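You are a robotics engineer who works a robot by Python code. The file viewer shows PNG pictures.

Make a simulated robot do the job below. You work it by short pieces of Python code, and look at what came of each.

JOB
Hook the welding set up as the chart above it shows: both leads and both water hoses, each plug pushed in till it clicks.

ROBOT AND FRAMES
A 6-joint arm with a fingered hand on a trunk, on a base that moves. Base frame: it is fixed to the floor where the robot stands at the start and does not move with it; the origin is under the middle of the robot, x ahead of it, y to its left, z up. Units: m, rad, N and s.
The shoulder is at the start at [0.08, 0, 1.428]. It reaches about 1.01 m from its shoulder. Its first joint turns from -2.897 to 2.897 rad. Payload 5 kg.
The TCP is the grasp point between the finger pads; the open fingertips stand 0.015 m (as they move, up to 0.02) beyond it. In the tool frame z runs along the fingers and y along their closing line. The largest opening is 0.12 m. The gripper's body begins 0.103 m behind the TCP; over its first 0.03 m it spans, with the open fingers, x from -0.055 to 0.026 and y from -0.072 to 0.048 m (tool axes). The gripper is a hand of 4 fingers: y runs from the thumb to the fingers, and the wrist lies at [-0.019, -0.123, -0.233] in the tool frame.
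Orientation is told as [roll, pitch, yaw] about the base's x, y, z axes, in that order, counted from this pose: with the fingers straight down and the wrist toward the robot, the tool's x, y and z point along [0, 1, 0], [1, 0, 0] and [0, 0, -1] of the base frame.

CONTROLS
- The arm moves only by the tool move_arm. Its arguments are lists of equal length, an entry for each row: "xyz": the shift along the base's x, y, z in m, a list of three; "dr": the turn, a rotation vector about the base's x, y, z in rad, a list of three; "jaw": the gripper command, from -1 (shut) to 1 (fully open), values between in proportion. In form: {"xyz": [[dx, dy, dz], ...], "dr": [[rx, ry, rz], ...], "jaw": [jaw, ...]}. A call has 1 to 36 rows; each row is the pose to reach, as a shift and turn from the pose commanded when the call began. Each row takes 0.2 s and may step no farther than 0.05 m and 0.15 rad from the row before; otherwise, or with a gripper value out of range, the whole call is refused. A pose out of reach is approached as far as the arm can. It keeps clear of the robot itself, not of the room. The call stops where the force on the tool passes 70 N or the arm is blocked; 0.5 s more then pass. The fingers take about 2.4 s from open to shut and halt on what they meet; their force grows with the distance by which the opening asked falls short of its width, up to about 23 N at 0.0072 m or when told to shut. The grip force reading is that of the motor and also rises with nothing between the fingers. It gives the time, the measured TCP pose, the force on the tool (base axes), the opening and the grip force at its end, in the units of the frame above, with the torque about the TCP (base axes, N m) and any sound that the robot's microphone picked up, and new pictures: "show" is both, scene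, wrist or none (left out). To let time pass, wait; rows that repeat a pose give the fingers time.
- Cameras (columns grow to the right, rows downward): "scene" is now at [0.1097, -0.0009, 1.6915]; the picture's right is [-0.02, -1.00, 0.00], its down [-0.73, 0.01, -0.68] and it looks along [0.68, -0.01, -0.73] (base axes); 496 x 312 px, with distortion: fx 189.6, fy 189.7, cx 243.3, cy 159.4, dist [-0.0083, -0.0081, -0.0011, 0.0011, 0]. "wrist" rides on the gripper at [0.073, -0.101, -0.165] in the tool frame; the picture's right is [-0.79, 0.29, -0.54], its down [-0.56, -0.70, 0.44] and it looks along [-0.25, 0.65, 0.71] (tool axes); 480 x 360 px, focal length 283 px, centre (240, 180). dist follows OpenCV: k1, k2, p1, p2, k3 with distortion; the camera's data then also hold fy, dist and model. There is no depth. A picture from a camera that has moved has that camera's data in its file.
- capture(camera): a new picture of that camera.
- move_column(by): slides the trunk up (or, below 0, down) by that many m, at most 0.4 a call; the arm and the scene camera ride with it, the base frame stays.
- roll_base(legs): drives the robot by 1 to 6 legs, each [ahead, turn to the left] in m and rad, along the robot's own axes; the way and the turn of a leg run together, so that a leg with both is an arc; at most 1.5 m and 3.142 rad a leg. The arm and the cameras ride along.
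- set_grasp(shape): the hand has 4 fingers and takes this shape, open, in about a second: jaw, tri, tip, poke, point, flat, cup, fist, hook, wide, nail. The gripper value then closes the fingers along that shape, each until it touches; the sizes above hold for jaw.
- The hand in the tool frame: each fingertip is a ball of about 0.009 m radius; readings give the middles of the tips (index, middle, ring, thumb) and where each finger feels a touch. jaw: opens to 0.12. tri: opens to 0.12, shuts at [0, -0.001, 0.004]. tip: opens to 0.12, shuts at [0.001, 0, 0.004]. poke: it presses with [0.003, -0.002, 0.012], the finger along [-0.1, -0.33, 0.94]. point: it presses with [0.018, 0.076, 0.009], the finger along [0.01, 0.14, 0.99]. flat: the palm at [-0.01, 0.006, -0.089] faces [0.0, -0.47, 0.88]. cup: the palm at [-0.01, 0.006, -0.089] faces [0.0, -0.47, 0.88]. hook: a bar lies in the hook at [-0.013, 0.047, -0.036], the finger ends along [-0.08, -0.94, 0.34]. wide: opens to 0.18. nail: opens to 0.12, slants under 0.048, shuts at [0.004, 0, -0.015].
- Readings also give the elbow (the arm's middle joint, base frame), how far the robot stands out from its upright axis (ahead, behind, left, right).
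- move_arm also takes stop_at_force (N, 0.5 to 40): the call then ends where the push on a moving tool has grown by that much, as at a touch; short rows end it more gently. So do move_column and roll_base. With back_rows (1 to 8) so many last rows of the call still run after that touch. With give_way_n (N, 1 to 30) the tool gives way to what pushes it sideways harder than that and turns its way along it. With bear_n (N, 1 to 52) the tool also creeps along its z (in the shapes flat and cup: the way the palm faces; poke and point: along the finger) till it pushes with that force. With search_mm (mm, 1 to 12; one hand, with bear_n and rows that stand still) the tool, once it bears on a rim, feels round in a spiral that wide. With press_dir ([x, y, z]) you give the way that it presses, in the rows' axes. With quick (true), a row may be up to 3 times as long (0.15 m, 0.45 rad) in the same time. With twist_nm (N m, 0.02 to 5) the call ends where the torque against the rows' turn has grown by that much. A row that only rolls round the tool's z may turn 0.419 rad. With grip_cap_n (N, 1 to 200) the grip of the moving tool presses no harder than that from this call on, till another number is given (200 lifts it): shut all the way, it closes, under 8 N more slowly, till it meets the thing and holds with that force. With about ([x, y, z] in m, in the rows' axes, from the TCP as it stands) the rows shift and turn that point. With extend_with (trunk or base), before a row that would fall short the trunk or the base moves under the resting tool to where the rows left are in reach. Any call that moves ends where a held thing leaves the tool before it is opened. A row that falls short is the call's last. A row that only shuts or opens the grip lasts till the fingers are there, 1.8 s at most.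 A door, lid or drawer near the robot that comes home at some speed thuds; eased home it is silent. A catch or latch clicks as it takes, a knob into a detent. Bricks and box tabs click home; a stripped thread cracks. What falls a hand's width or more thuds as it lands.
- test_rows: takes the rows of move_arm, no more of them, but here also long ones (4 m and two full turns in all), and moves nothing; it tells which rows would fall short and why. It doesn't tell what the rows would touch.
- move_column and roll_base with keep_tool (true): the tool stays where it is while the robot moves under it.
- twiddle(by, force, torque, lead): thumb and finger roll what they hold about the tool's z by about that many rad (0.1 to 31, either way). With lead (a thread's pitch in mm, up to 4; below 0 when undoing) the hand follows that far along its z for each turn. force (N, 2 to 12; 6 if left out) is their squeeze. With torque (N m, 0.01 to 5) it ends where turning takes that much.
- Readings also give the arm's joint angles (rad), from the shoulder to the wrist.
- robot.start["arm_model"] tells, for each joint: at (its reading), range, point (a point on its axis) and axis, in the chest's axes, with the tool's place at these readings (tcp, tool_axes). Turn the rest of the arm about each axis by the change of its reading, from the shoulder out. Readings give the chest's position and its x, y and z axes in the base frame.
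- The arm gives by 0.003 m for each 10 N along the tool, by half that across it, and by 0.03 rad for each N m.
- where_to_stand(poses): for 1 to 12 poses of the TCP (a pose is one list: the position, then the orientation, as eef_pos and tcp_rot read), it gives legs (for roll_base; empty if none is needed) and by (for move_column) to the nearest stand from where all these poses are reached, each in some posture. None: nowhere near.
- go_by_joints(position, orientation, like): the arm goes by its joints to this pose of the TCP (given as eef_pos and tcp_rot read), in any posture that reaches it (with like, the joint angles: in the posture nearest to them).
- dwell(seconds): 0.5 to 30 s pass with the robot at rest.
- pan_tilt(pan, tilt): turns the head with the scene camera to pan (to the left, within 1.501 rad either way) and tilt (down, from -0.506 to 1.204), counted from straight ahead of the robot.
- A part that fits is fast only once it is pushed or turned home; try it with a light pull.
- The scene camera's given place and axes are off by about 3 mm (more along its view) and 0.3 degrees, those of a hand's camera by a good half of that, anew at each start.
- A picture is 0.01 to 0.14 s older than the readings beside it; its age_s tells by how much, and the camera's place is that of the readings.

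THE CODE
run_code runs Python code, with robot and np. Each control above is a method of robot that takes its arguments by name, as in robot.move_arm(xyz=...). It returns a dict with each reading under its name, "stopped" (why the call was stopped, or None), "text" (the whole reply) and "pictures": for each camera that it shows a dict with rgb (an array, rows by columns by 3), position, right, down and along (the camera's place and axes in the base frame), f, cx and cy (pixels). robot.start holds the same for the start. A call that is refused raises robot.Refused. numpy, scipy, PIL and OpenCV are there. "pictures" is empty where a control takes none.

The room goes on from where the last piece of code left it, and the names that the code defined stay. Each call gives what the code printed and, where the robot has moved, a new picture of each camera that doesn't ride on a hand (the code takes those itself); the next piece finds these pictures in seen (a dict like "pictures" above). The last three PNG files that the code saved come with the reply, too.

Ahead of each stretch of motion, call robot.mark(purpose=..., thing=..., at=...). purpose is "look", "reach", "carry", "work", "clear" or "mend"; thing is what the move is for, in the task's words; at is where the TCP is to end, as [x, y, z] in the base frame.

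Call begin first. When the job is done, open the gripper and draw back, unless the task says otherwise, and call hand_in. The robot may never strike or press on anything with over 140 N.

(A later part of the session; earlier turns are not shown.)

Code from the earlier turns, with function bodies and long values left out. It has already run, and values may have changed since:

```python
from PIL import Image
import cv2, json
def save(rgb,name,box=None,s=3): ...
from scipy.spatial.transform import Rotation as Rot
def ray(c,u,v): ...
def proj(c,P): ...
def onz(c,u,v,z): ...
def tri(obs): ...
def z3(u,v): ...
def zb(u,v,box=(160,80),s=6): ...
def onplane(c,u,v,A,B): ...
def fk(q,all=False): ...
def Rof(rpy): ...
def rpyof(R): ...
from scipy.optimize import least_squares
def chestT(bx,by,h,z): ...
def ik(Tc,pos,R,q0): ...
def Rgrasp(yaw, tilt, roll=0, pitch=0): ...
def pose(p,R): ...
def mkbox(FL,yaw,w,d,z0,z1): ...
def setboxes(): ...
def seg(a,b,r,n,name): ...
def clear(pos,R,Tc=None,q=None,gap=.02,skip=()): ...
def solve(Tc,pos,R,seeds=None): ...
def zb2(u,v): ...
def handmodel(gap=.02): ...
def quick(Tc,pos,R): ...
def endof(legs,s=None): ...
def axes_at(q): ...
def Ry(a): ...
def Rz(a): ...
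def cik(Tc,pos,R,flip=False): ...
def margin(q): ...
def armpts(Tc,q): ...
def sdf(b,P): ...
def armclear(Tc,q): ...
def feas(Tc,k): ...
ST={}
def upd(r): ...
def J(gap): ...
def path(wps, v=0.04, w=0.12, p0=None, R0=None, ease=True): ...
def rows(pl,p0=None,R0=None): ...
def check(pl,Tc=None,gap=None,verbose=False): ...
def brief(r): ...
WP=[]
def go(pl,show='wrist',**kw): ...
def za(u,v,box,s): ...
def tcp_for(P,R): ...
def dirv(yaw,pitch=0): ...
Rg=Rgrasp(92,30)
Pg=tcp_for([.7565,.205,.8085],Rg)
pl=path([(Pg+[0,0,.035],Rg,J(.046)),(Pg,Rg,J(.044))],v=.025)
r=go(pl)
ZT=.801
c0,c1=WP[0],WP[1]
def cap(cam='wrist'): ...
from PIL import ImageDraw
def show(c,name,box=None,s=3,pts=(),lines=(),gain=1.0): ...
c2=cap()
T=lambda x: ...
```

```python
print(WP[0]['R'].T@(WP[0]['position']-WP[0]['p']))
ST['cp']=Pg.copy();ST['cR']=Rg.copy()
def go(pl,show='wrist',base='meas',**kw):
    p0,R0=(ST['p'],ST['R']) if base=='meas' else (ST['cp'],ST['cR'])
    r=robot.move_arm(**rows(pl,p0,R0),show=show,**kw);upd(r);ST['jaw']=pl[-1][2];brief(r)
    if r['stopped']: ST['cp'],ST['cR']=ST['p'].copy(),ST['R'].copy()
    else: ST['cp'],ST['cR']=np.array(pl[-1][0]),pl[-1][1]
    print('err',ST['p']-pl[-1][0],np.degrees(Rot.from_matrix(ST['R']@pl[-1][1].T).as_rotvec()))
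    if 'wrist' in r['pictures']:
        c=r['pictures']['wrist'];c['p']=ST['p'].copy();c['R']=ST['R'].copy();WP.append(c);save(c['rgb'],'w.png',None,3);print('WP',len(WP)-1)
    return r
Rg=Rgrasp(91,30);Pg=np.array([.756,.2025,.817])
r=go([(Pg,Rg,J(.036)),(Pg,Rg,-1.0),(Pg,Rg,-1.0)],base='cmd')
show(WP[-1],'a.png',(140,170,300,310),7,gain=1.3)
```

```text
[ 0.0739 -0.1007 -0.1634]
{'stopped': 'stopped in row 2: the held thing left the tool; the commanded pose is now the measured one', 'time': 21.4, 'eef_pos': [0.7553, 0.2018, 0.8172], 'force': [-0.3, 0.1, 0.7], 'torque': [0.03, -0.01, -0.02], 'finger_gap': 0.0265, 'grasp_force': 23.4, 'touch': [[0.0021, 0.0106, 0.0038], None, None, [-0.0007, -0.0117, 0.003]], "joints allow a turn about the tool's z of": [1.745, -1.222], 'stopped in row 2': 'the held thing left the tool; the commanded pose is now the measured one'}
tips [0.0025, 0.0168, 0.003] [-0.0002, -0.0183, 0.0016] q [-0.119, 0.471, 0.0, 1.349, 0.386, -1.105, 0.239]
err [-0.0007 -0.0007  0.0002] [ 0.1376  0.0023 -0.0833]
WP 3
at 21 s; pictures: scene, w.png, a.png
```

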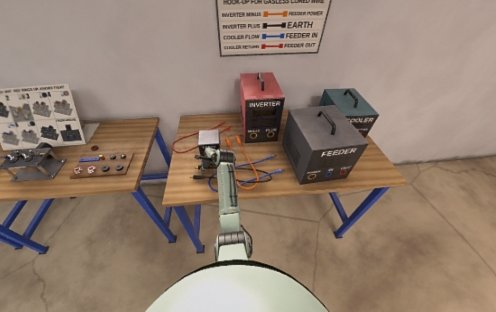

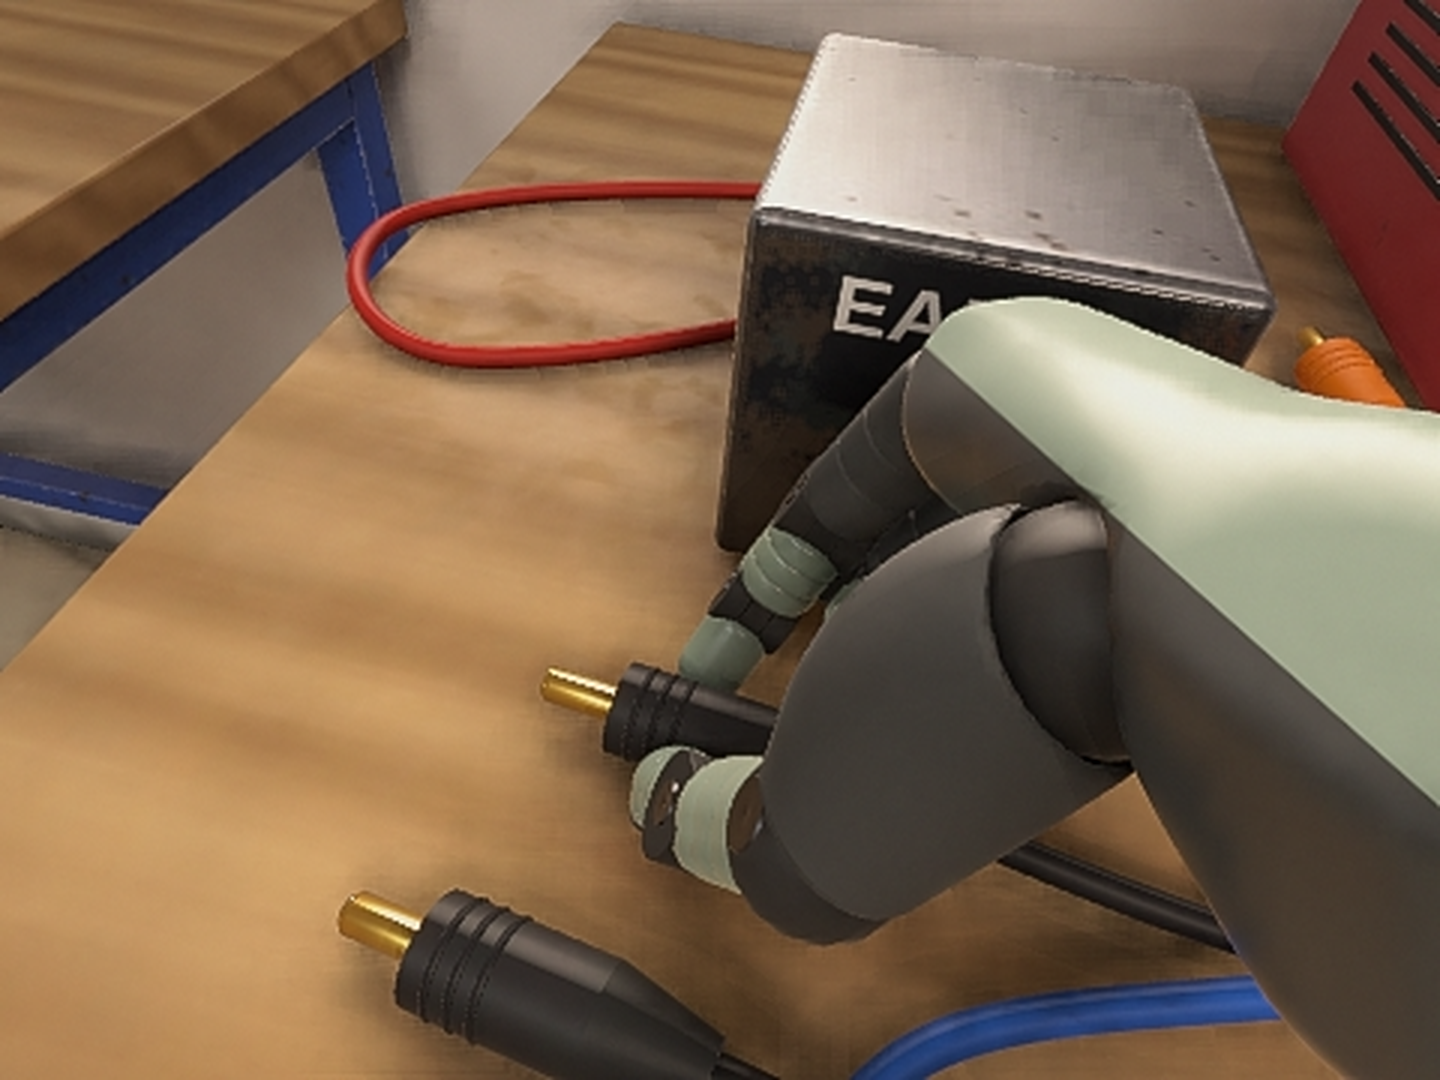

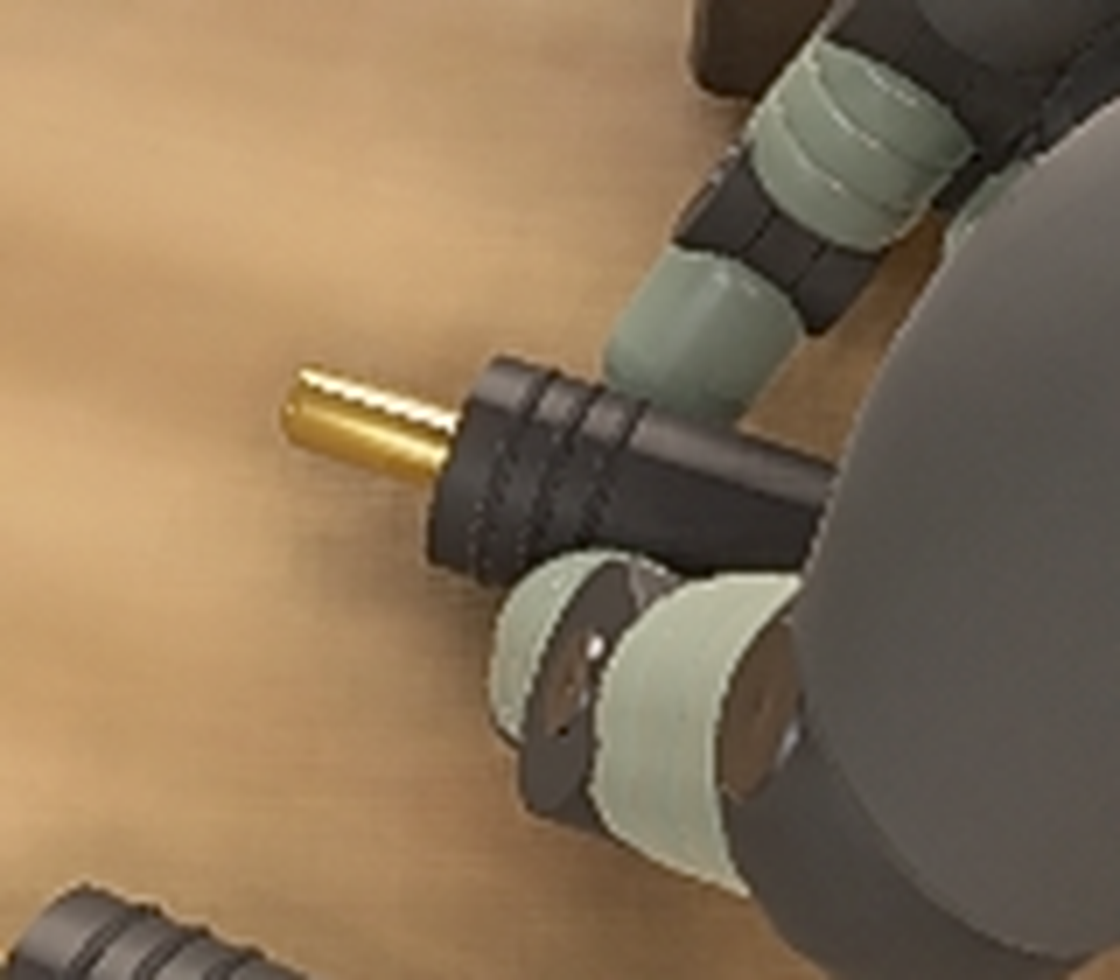

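```python
PIN=np.array([.0007,-.0005,.0035])
R1=Rgrasp(5,30,0);P1=tcp_for([.758,.161,.857],R1)
pl=path([(Pg+[0,-.005,.03],Rgrasp(80,30),-1.),(P1,R1,-1.)],v=.03,w=.125)
check(pl)
robot.mark(purpose='carry',thing='plug of the black lead to EARTH',at=list(map(float,P1)))
r=go(pl)
```

```text
rows 14 joint margin 0.38 at 13 clear (0.04, 'curl', 'earth') at 0 max dq 0.16 end q [-0.47  0.6   0.    1.26 -0.79 -1.63  1.99]
{'stopped': None, 'time': 24.7, 'eef_pos': [0.7562, 0.1611, 0.8589], 'force': [1.1, -0.1, -0.8], 'torque': [-0.05, -0.08, 0.08], 'finger_gap': 0.018, 'grasp_force': 22.8, 'touch': [[0.0038, 0.012, 0.0058], None, None, [0.0012, -0.0102, 0.0041]], "joints allow a turn about the tool's z of": [1.047, -4.712]}
tips [0.0069, 0.0161, 0.0057] [-0.0002, -0.0169, 0.0022] q [-0.471, 0.595, 0.0, 1.262, -0.789, -1.625, 1.993]
err [ 0.0005  0.0008 -0.0008] [-0.045  -0.1421  0.0304]
WP 4
at 25 s; pictures: scene, w.png
```

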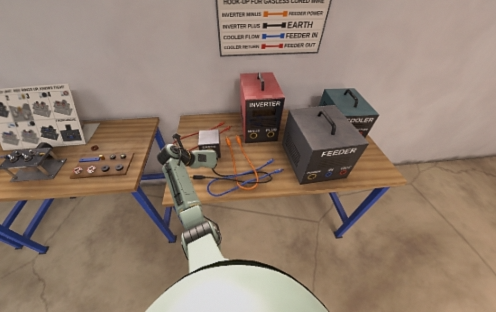

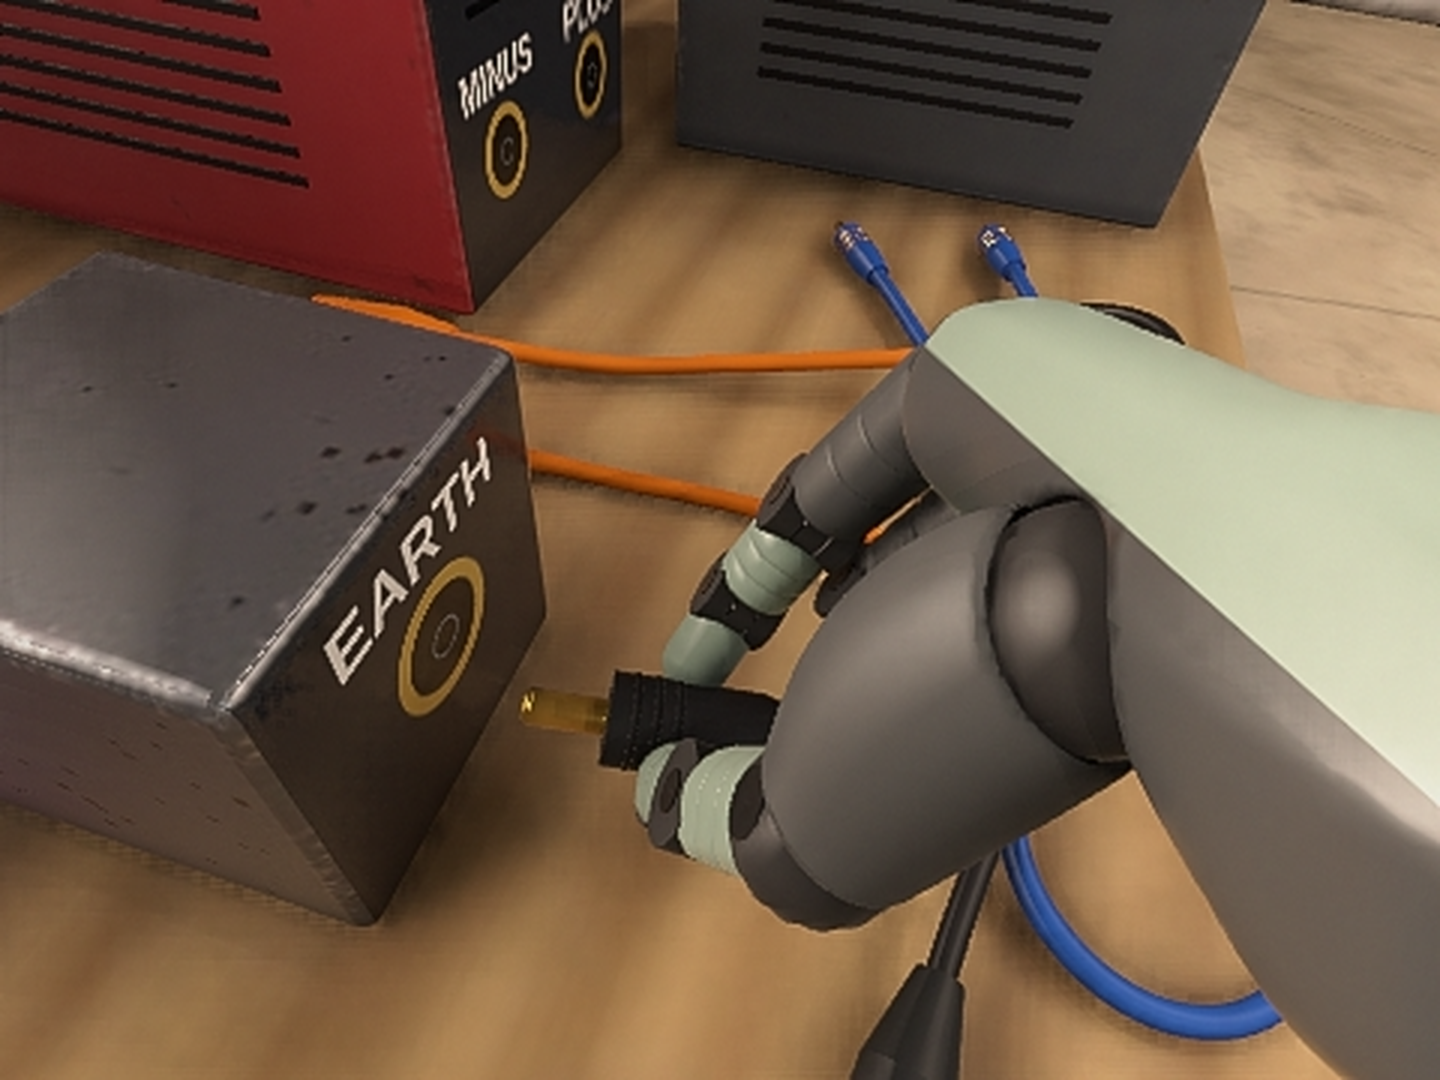

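```python
c=WP[4]
show(c,'a.png',(120,170,280,280),9,gain=1.7)
S4=cap('scene');show(S4,'b.png',(155,115,295,210),10,gain=1.3)
print(r['text'])
```

```text
time: 24.7
eef_pos: [0.7562, 0.1611, 0.8589]
tcp_rot: [0.526, -0.001, -1.483]
force: [1.1, -0.1, -0.8]
torque: [-0.05, -0.08, 0.08]
finger_gap: 0.018
grasp_force: 22.8
shape: tip
fingertips: [[0.0069, 0.0161, 0.0057], [-0.0117, -0.003, -0.0701], [-0.0337, -0.0053, -0.0773], [-0.0002, -0.0169, 0.0022]]
touch: [[0.0038, 0.012, 0.0058], -, -, [0.0012, -0.0102, 0.0041]]
joint angles: [-0.471, 0.595, 0.0, 1.262, -0.789, -1.625, 1.993]
elbow: [0.3119, 0.1195, 0.9914]
joints allow a turn about the tool's z of: [1.047, -4.712]
trunk travel left (down, up): [-0.586, 0.254]
robot x, y, heading: [0.0018, -0.0021, -0.004]
stands out: [0.779, 0.296, 0.338, 0.338]
chest position: [0.0004, -0.0001, 1.3066]
chest axes: [[1.0, 0.0, -0.0002], [0.0, 1.0, 0.0], [0.0002, 0.0, 1.0]]
head pan, tilt: [-0.017, 0.822]
at 25 s; pictures: a.png, b.png
```

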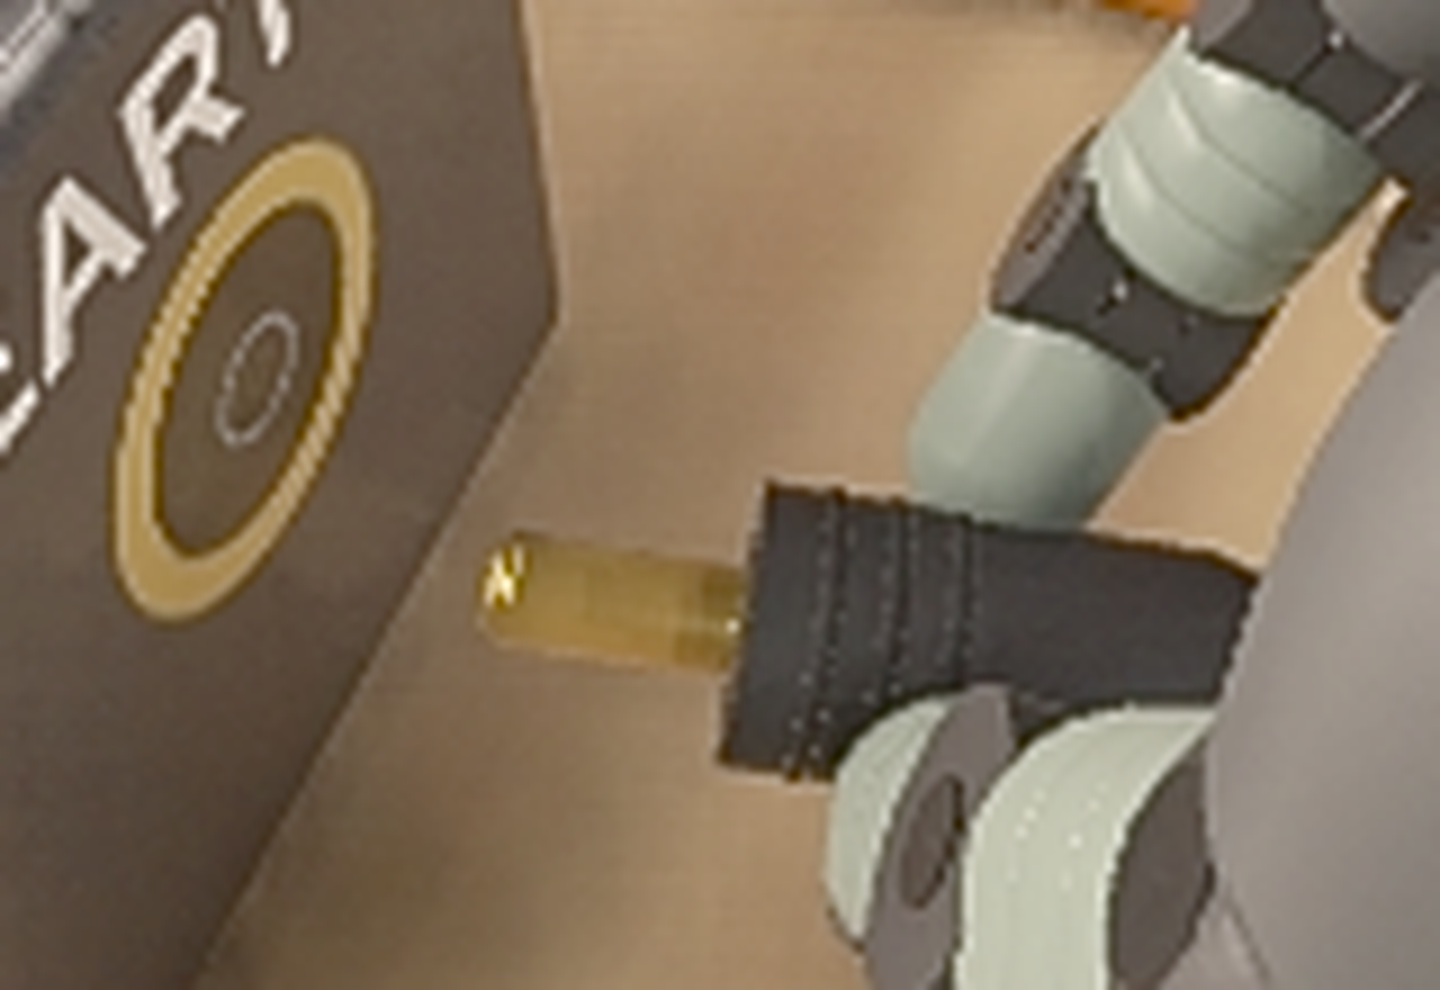

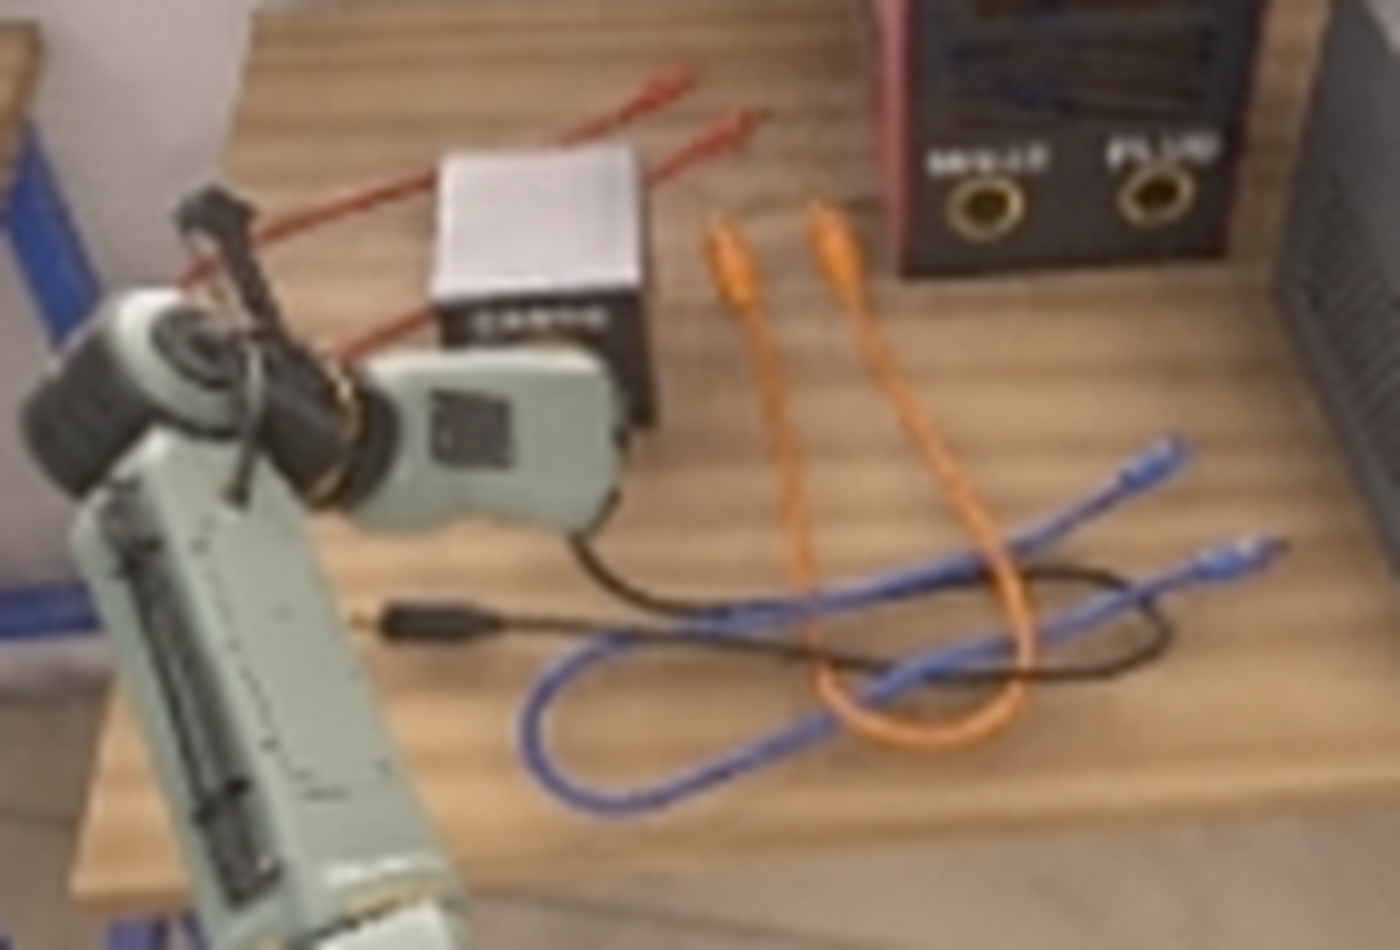

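```python
LEAD=dict(r=.0113,Lp=.020,rp=.0045,Lb=.037)
def cylpts(c,C,d,r):
    v=c['position']-C;m=v-(v@d)*d;D=np.linalg.norm(m);m/=D;n=np.cross(d,m)
    if n@c['down']>0:n=-n
    k=r/D;s=np.sqrt(1-k*k)
    return C+r*(s*n+k*m),C+r*(-s*n+k*m),C+r*m   # upper, lower, nearest
def plugfeat(c,F,d,M):
    u,l,m=cylpts(c,F,d,M['r']);ru,rl,rm=cylpts(c,F-d*M['Lb'],d,M['r'])
    return dict(tip=F+d*M['Lp'],fu=u,fl=l,fm=m,ru=ru,rl=rl,rm=rm)
def ring(C,d,r,n=32):
    a=np.cross(d,[0,0,1.]);a/=np.linalg.norm(a);b=np.cross(d,a);t=np.linspace(0,2*np.pi,n+1)[:,None];return C+r*(np.cos(t)*a+np.sin(t)*b)
def pluglines(c,F,d,M):
    L=[ring(F,d,M['r']),ring(F-d*M['Lb'],d,M['r']),ring(F+d*M['Lp'],d,M['rp'])]
    for C0,C1,r_ in((F,F-d*M['Lb'],M['r']),(F,F+d*M['Lp'],M['rp'])):
        a=cylpts(c,C0,d,r_);b=cylpts(c,C1,d,r_);L+=[[a[0],b[0]],[a[1],b[1]]]
    return L
def touchmid(r=None):
    r=r or ST['r'];t=r['touch'];return np.array(r['eef_pos'])+Rof(r['tcp_rot'])@((np.array(t[0])+np.array(t[3]))/2)
def fitplug(c,obs,box,s,M,mid=None,z=None,yaw0=5,F0=None,pitch0=None):
    ob={k:np.array(za(*v,box,s)) for k,v in obs.items()}
    def res(x):
        F=x[:3];d=dirv(x[3],x[4]);f=plugfeat(c,F,d,M);e=[]
        for k,v in ob.items(): e+=list((proj(c,f[k])-v)/.5)
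        if mid is not None: w=mid-F;e+=list((w-(w@d)*d)/.0008)
        if z is not None: e+=[(F[2]-z)/.0005,x[4]/1.]
        if pitch0 is not None: e+=[(x[4]-pitch0[0])/pitch0[1]]
        return np.array(e)
    F0=F0 if F0 is not None else (mid+dirv(yaw0)*.02 if mid is not None else onz(c,*list(ob.values())[0],z))
    s_=least_squares(res,np.r_[F0,yaw0,0],x_scale=[.001,.001,.001,1,1]);x=s_.x
    sd=np.sqrt(np.diag(np.linalg.inv(s_.jac.T@s_.jac)))
    print('F',x[:3],'yaw %.1f pitch %.1f'%(x[3],x[4]),'sd',sd,'res',s_.fun.round(1))
    d=dirv(x[3],x[4])
    if mid is not None: print('pinch behind front %.4f'%((x[:3]-mid)@d))
    return x[:3],d
F,d=fitplug(WP[2],dict(tip=(270,420),fu=(490,377),fl=(412,587),fm=(428,480)),(140,170),7,LEAD,z=.812,yaw0=90)
F2,d2=fitplug(WP[2],dict(tip=(329,916),fu=(443,897),fl=(383,1017),ru=(613,970)),(0,0),3,LEAD,z=.812,yaw0=90)
show(WP[2],'b.png',(90,200,270,360),7,lines=pluglines(WP[2],F,d,LEAD)+pluglines(WP[2],F2,d2,LEAD),gain=1.5)
F,d=fitplug(c,dict(tip=(480,585),fu=(768,483),fl=(720,765),fm=(743,622),ru=(1215,553)),(120,170),9,LEAD,mid=touchmid())
show(c,'a.png',(120,170,280,280),9,gain=1.7,lines=pluglines(c,F,d,LEAD))
# earth box corners from several views
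print('eTL',tri([(WP[0],*z3(700,487)),(WP[2],*z3(758,210)),(c,*z3(218,708))]))
print('eFL',tri([(WP[0],*z3(684,692)),(WP[2],*z3(720,553)),(c,*z3(371,927))]))
print('eTR',tri([(WP[2],*z3(1290,300)),(c,*z3(512,350))]))
print('eBR',tri([(WP[2],*z3(1203,88)),(c,*z3(100,252))]))
print('eFR',onz(c,*z3(546,617),ZT))
```

```text
F [0.7527 0.225  0.8121] yaw 90.3 pitch 0.6 sd [0.0003 0.0002 0.0005 0.9932 0.837 ] res [ 1.   0.5 -0.8  0.2 -0.3  0.9  0.1 -1.4  0.1  0.6]
F [0.6904 0.2396 0.8121] yaw 88.5 pitch 0.1 sd [0.0002 0.0002 0.0005 0.3905 0.8739] res [-0.3  0.2  1.2  0.2 -0.2 -0.1 -0.6 -0.3  0.1  0.1]
F [0.7813 0.171  0.8571] yaw 19.3 pitch 7.7 sd [0.0003 0.0005 0.0008 0.8752 1.4317] res [ 1.3 -0.1 -0.7 -1.1 -0.8  0.6  0.4 -0.   0.1 -1.4  1.  -3.7  2.3]
pinch behind front 0.0226
eTL (array([0.8251, 0.2216, 0.9075]), [0.001, 0.0005, 0.0006])
eFL (array([0.8262, 0.2217, 0.7951]), [0.001, 0.0004, 0.0008])
eTR (array([0.8341, 0.1149, 0.909 ]), [0.0007, 0.0007])
eBR (array([0.9544, 0.125 , 0.907 ]), [0.0009, 0.0009])
eFR [0.8333 0.1171 0.801 ]
at 25 s; pictures: b.png, a.png
```

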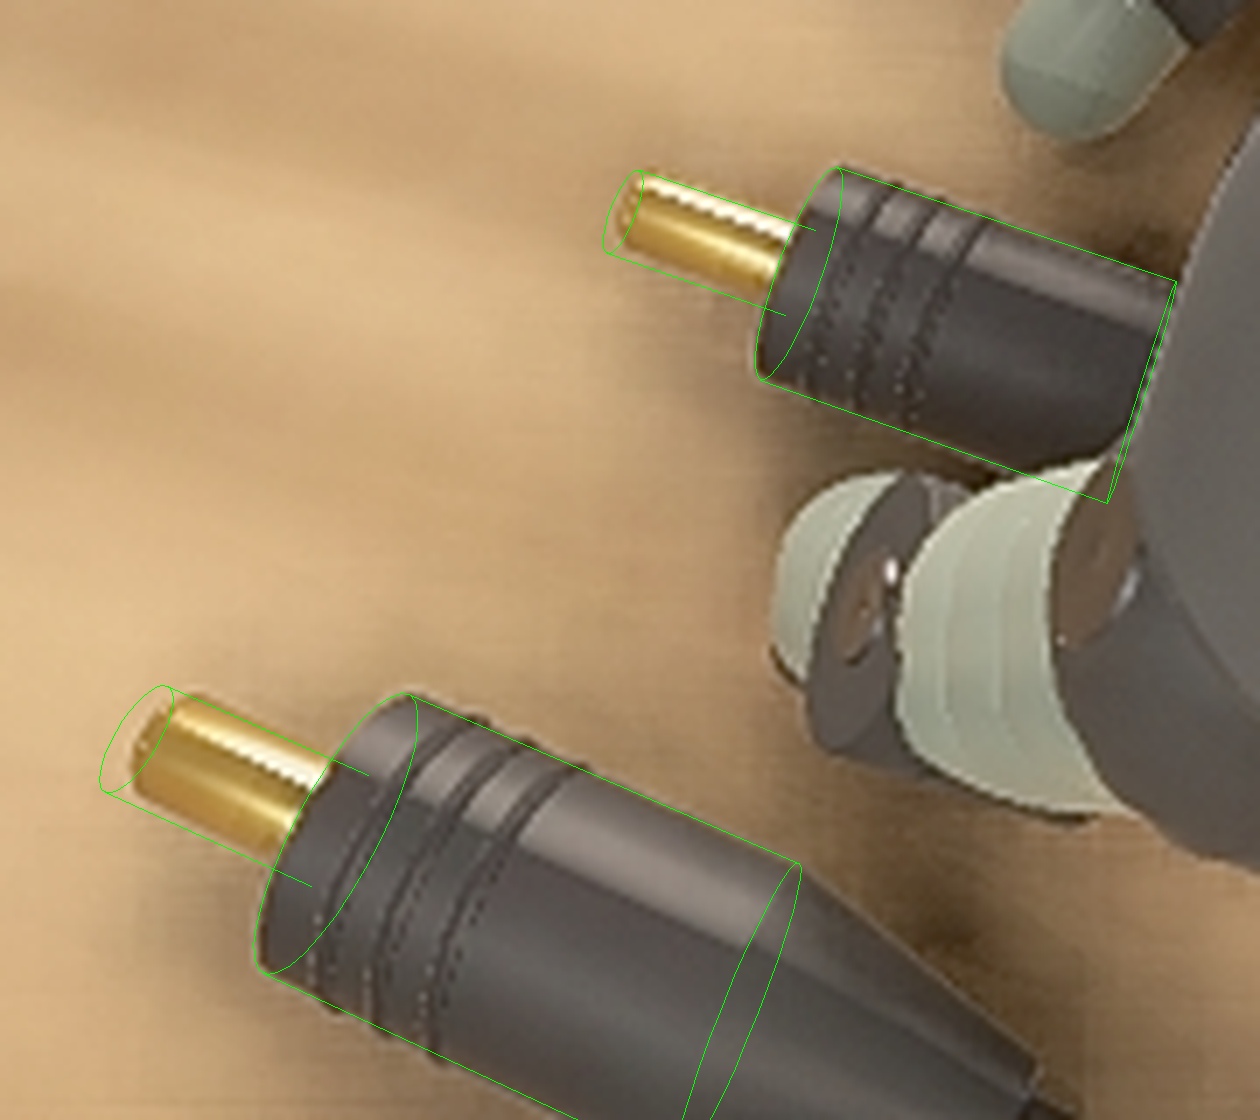

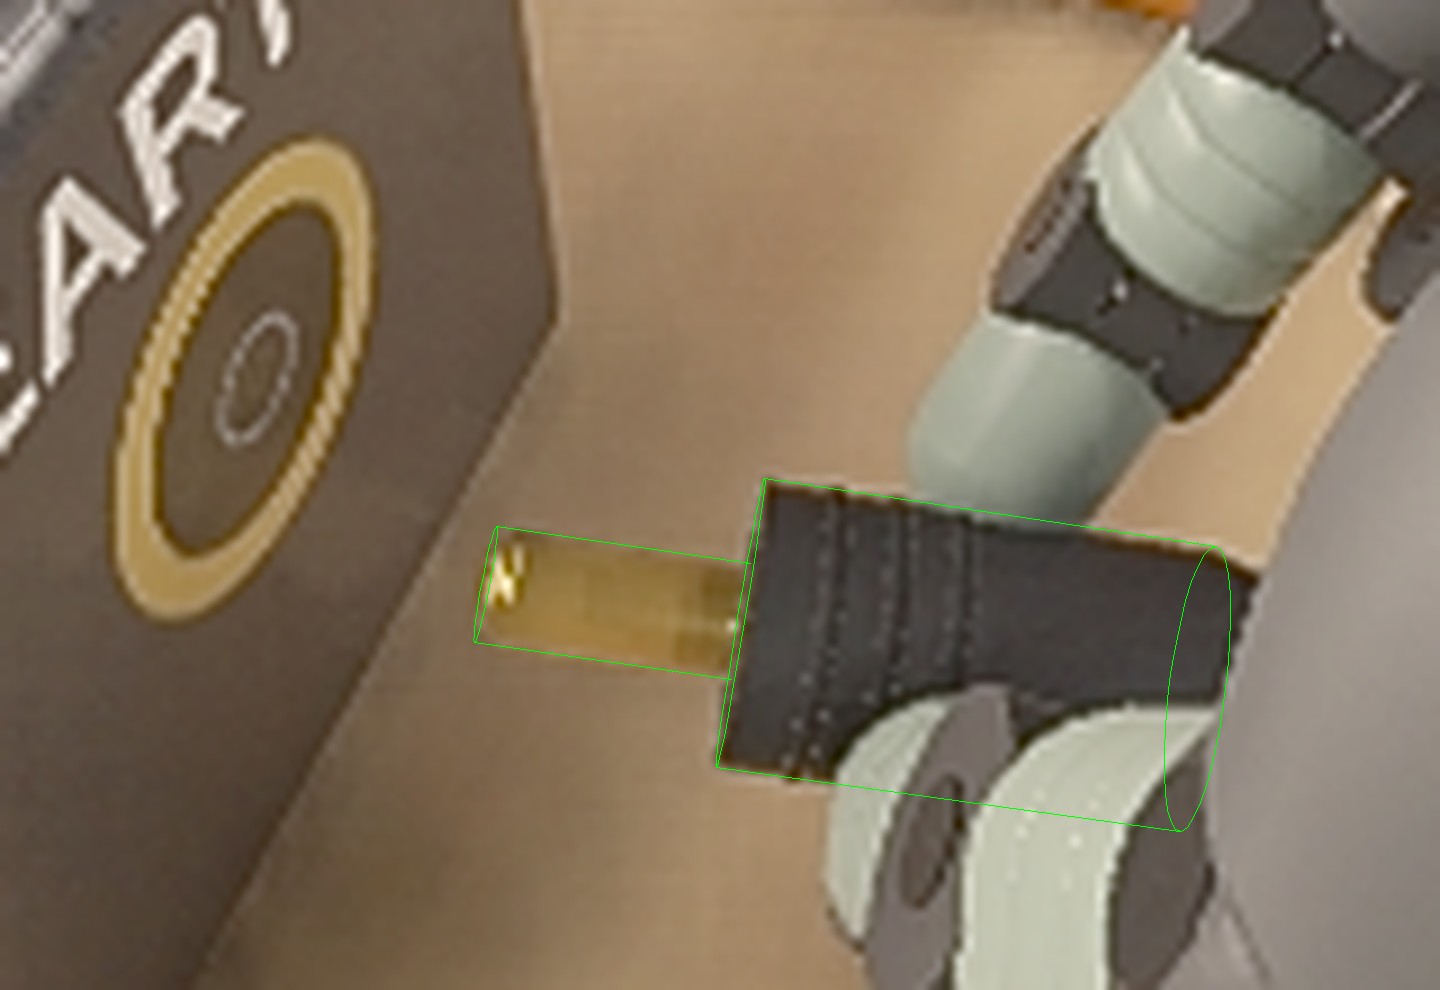

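```python
def ringedge(c,uv,col='y',rad=45):
    # subpixel outer and inner contour of the socket ring near pixel uv
    S=4;u0,v0=int(uv[0])-rad,int(uv[1])-rad
    pad=np.pad(c['rgb'],((rad*2,rad*2),(rad*2,rad*2),(0,0)),mode='edge')
    im=cv2.resize(pad[v0+2*rad:v0+4*rad,u0+2*rad:u0+4*rad].astype(np.float32),None,fx=S,fy=S,interpolation=cv2.INTER_CUBIC)
    Rr,Gg,Bb=im[...,0],im[...,1],im[...,2]
    sc={'y':(Rr+Gg)/2-Bb,'r':Rr-(Gg+Bb)/2,'b':Bb-(Rr+Gg)/2}[col]
    return im,sc,(u0,v0),S
def planehit(c,uv,P0,yaw):
    n=dirv(yaw);o,d=ray(c,*uv);return o+d*((np.array(P0)-o)@n)/(d@n)
EP=np.array([.8296,.168,.85])
for uv in [(257,378),(318,137),(170,622),(377,240),(110,520)]: print(planehit(c,za(*uv,(120,170),9),EP,4.8))
Hs=planehit(c,za(257,378,(120,170),9),EP,4.8)
def rectify(c,H,yaw,half=.03,px=10000,gain=1.7):
    n=int(2*half*px);t=(np.arange(n)+.5)/px-half;a=np.cross(dirv(yaw),[0,0,1.])  # a = to the right
    G_=H+t[None,:,None]*a-t[:,None,None]*np.array([0,0,1.]);uv=proj(c,G_.reshape(-1,3)).reshape(n,n,2).astype(np.float32)
    im=cv2.remap(c['rgb'],uv[...,0],uv[...,1],cv2.INTER_CUBIC);return (255*(im/255.)**(1/gain)).astype(np.uint8)
def rectshow(c,H,yaw,name,rs=(.005,.015,.02),half=.03):
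    im=Image.fromarray(rectify(c,H,yaw,half));d=ImageDraw.Draw(im);m=im.width/2
    for r_ in rs: k=r_*1e4;d.ellipse([m-k,m-k,m+k,m+k],outline=(0,255,0))
    im.save(name)
rectshow(c,Hs,4.8,'a.png')
F3,d3=fitplug(WP[3],dict(tip=(281,403),fu=(497,356),fl=(429,562),fm=(447,460)),(140,170),7,LEAD,mid=WP[3]['p']+WP[3]['R']@np.array([.0007,-.00055,.0034]),yaw0=90)
```

```text
[0.8298 0.1656 0.8544]
[0.8311 0.1505 0.8693]
[0.8283 0.1836 0.8434]
[0.8315 0.1456 0.8495]
[0.8281 0.1856 0.8621]
F [0.753  0.2253 0.8151] yaw 92.8 pitch 2.9 sd [0.0005 0.0003 0.0008 1.0254 1.4512] res [ 0.1  0.3 -0.1 -0.8 -0.1  1.6  0.3 -1.6  0.9  0.   0.8]
pinch behind front 0.0212
at 25 s; pictures: a.png
```

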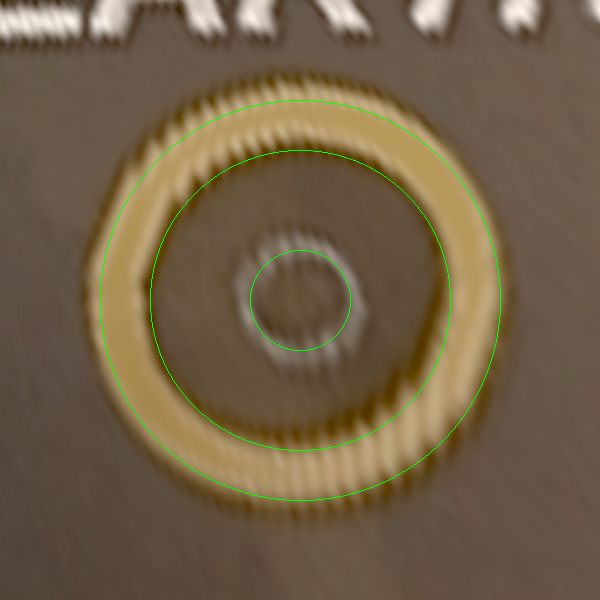

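```python
for w in WP: print(w['R'].T@(w['position']-w['p']),w['R'].T@w['along'])
def rot_to(a,b):
    v=np.cross(a,b);return Rot.from_rotvec(v/max(np.linalg.norm(v),1e-12)*np.arctan2(np.linalg.norm(v),a@b)).as_matrix()
def aim(F,d,M,H,n,gap,extra=np.eye(3),frac=1.0):
    # pose of the TCP that puts the pin's tip `gap` before the hole H, along n
    Q=Rot.from_rotvec(Rot.from_matrix(rot_to(d,n)).as_rotvec()*frac).as_matrix();Q=extra@Q
    tip=F+d*M['Lp'];return H-n*gap+Q@(ST['p']-tip),Q@ST['R']
nE=dirv(4.8)
P2,R2=aim(F,d,LEAD,Hs,nE,.009)
pl=path([(P2,R2,-1.)],v=.02,w=.08);check(pl)
r=go(pl);c=WP[-1]
show(c,'a.png',(120,170,280,280),9,gain=1.7)
```

```text
[ 0.0739 -0.1007 -0.1634] [-0.2525  0.6523  0.7146]
[ 0.072  -0.1006 -0.1634] [-0.2533  0.654   0.7128]
[ 0.072  -0.1006 -0.1634] [-0.2533  0.654   0.7128]
[ 0.0735 -0.1003 -0.1635] [-0.2518  0.6525  0.7147]
[ 0.0741 -0.102  -0.1625] [-0.2518  0.6523  0.715 ]
rows 6 joint margin 0.27 at 5 clear (0.054, 'thumb', 'earth') at 5 max dq 0.11 end q [-0.46  0.88  0.    0.77 -0.76 -1.74  2.23]
{'stopped': 'stopped in row 6: the held thing left the tool; the commanded pose is now the measured one', 'time': 26.4, 'eef_pos': [0.7708, 0.1611, 0.8591], 'force': [0.5, 0.1, 0.1], 'torque': [-0.01, -0.01, -0.04], 'finger_gap': 0.0035, 'grasp_force': 0.0, "joints allow a turn about the tool's z of": [0.698, -4.538], 'stopped in row 6': 'the held thing left the tool; the commanded pose is now the measured one'}
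tips [0.0018, 0.012, 0.0052] [0.0, -0.0114, 0.0027] q [-0.464, 0.81, 0.0, 0.899, -0.77, -1.731, 2.162]
err [-0.0038  0.0013 -0.0007] [ 0.1119 -1.4746  3.1338]
WP 5
at 26 s; pictures: scene, w.png, a.png
```

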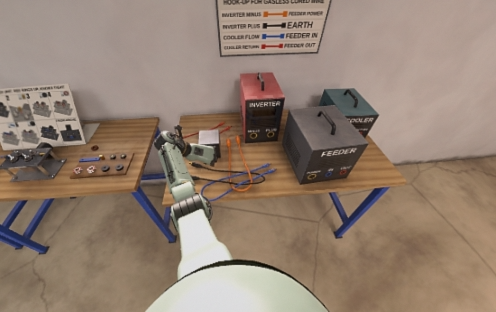

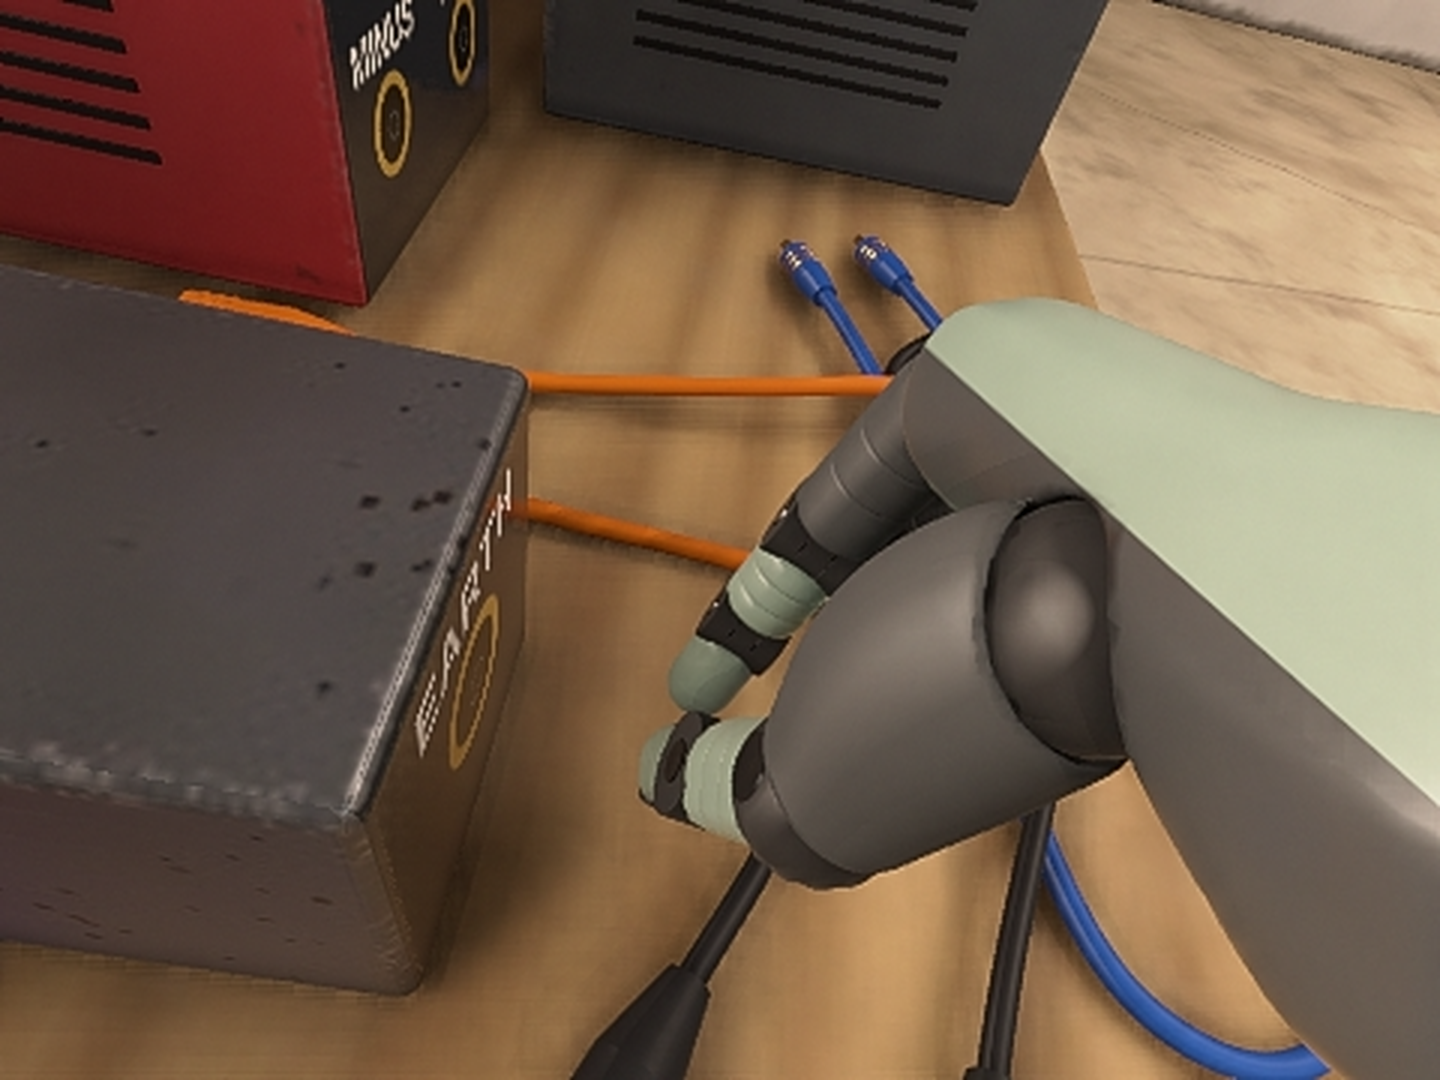

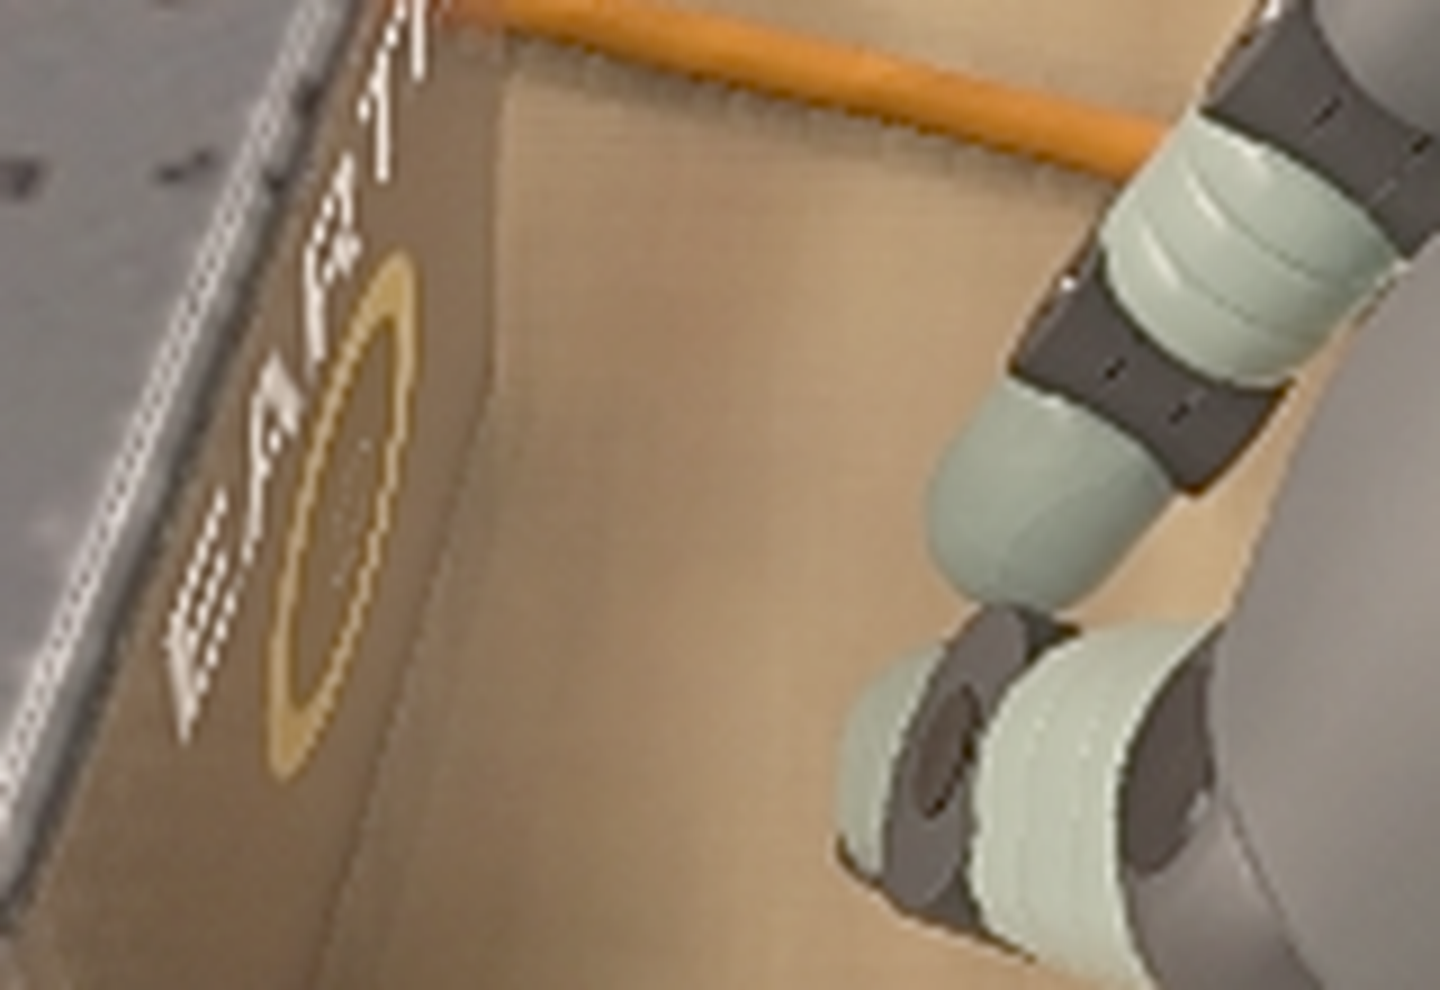

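```python
S5=seen['scene'];show(S5,'a.png',(155,115,305,210),9,gain=1.3)
c=WP[5]
for uv,z in [((695,978),.812),((620,1070),.812),((762,865),.81),((985,1075),.812),((1040,812),.81),((787,243),.81),((825,297),.81),((862,237),.81),((905,288),.81)]: print(uv,onz(c,*z3(*uv),z))
for k,a,b in [('minus',(507,150),(392,123)),('plus',(591,75),(463,41)),('invFL',(471,314),(364,305)),('feedFL',(1157,228),(1013,206)),('feedBL',(678,145),(546,110)),('eTL',(218,708),(346,815))]:
    print(k,tri([(WP[4],*z3(*a)),(c,*z3(*b))]),onz(WP[4],*z3(*a),.855 if k in('minus','plus') else .798))
```

```text
(695, 978) [0.7577 0.2049 0.812 ]
(620, 1070) [0.7707 0.2277 0.812 ]
(762, 865) [0.7452 0.1725 0.81  ]
(985, 1075) [0.6836 0.2097 0.812 ]
(1040, 812) [0.6634 0.1349 0.81  ]
(787, 243) [ 0.7826 -0.1545  0.81  ]
(825, 297) [ 0.7574 -0.1132  0.81  ]
(862, 237) [ 0.7435 -0.1821  0.81  ]
(905, 288) [ 0.7173 -0.1417  0.81  ]
minus (array([ 0.9526, -0.0675,  0.8617]), [0.0008, 0.0008]) [ 0.9602 -0.0784  0.855 ]
plus (array([ 0.96  , -0.1624,  0.8626]), [0.0002, 0.0002]) [ 0.9698 -0.1804  0.855 ]
invFL (array([ 0.948 , -0.017 ,  0.8067]), [0.0008, 0.0008]) [ 0.9556 -0.0262  0.798 ]
feedFL (array([ 0.6506, -0.2791,  0.8056]), [0.0008, 0.0008]) [ 0.6482 -0.2949  0.798 ]
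feedBL (array([ 0.9438, -0.2446,  0.8011]), [0.0018, 0.0018]) [ 0.945  -0.2469  0.798 ]
eTL (array([0.8224, 0.2224, 0.912 ]), [0.0002, 0.0002]) [0.9072 0.1871 0.798 ]
at 26 s; pictures: a.png
```

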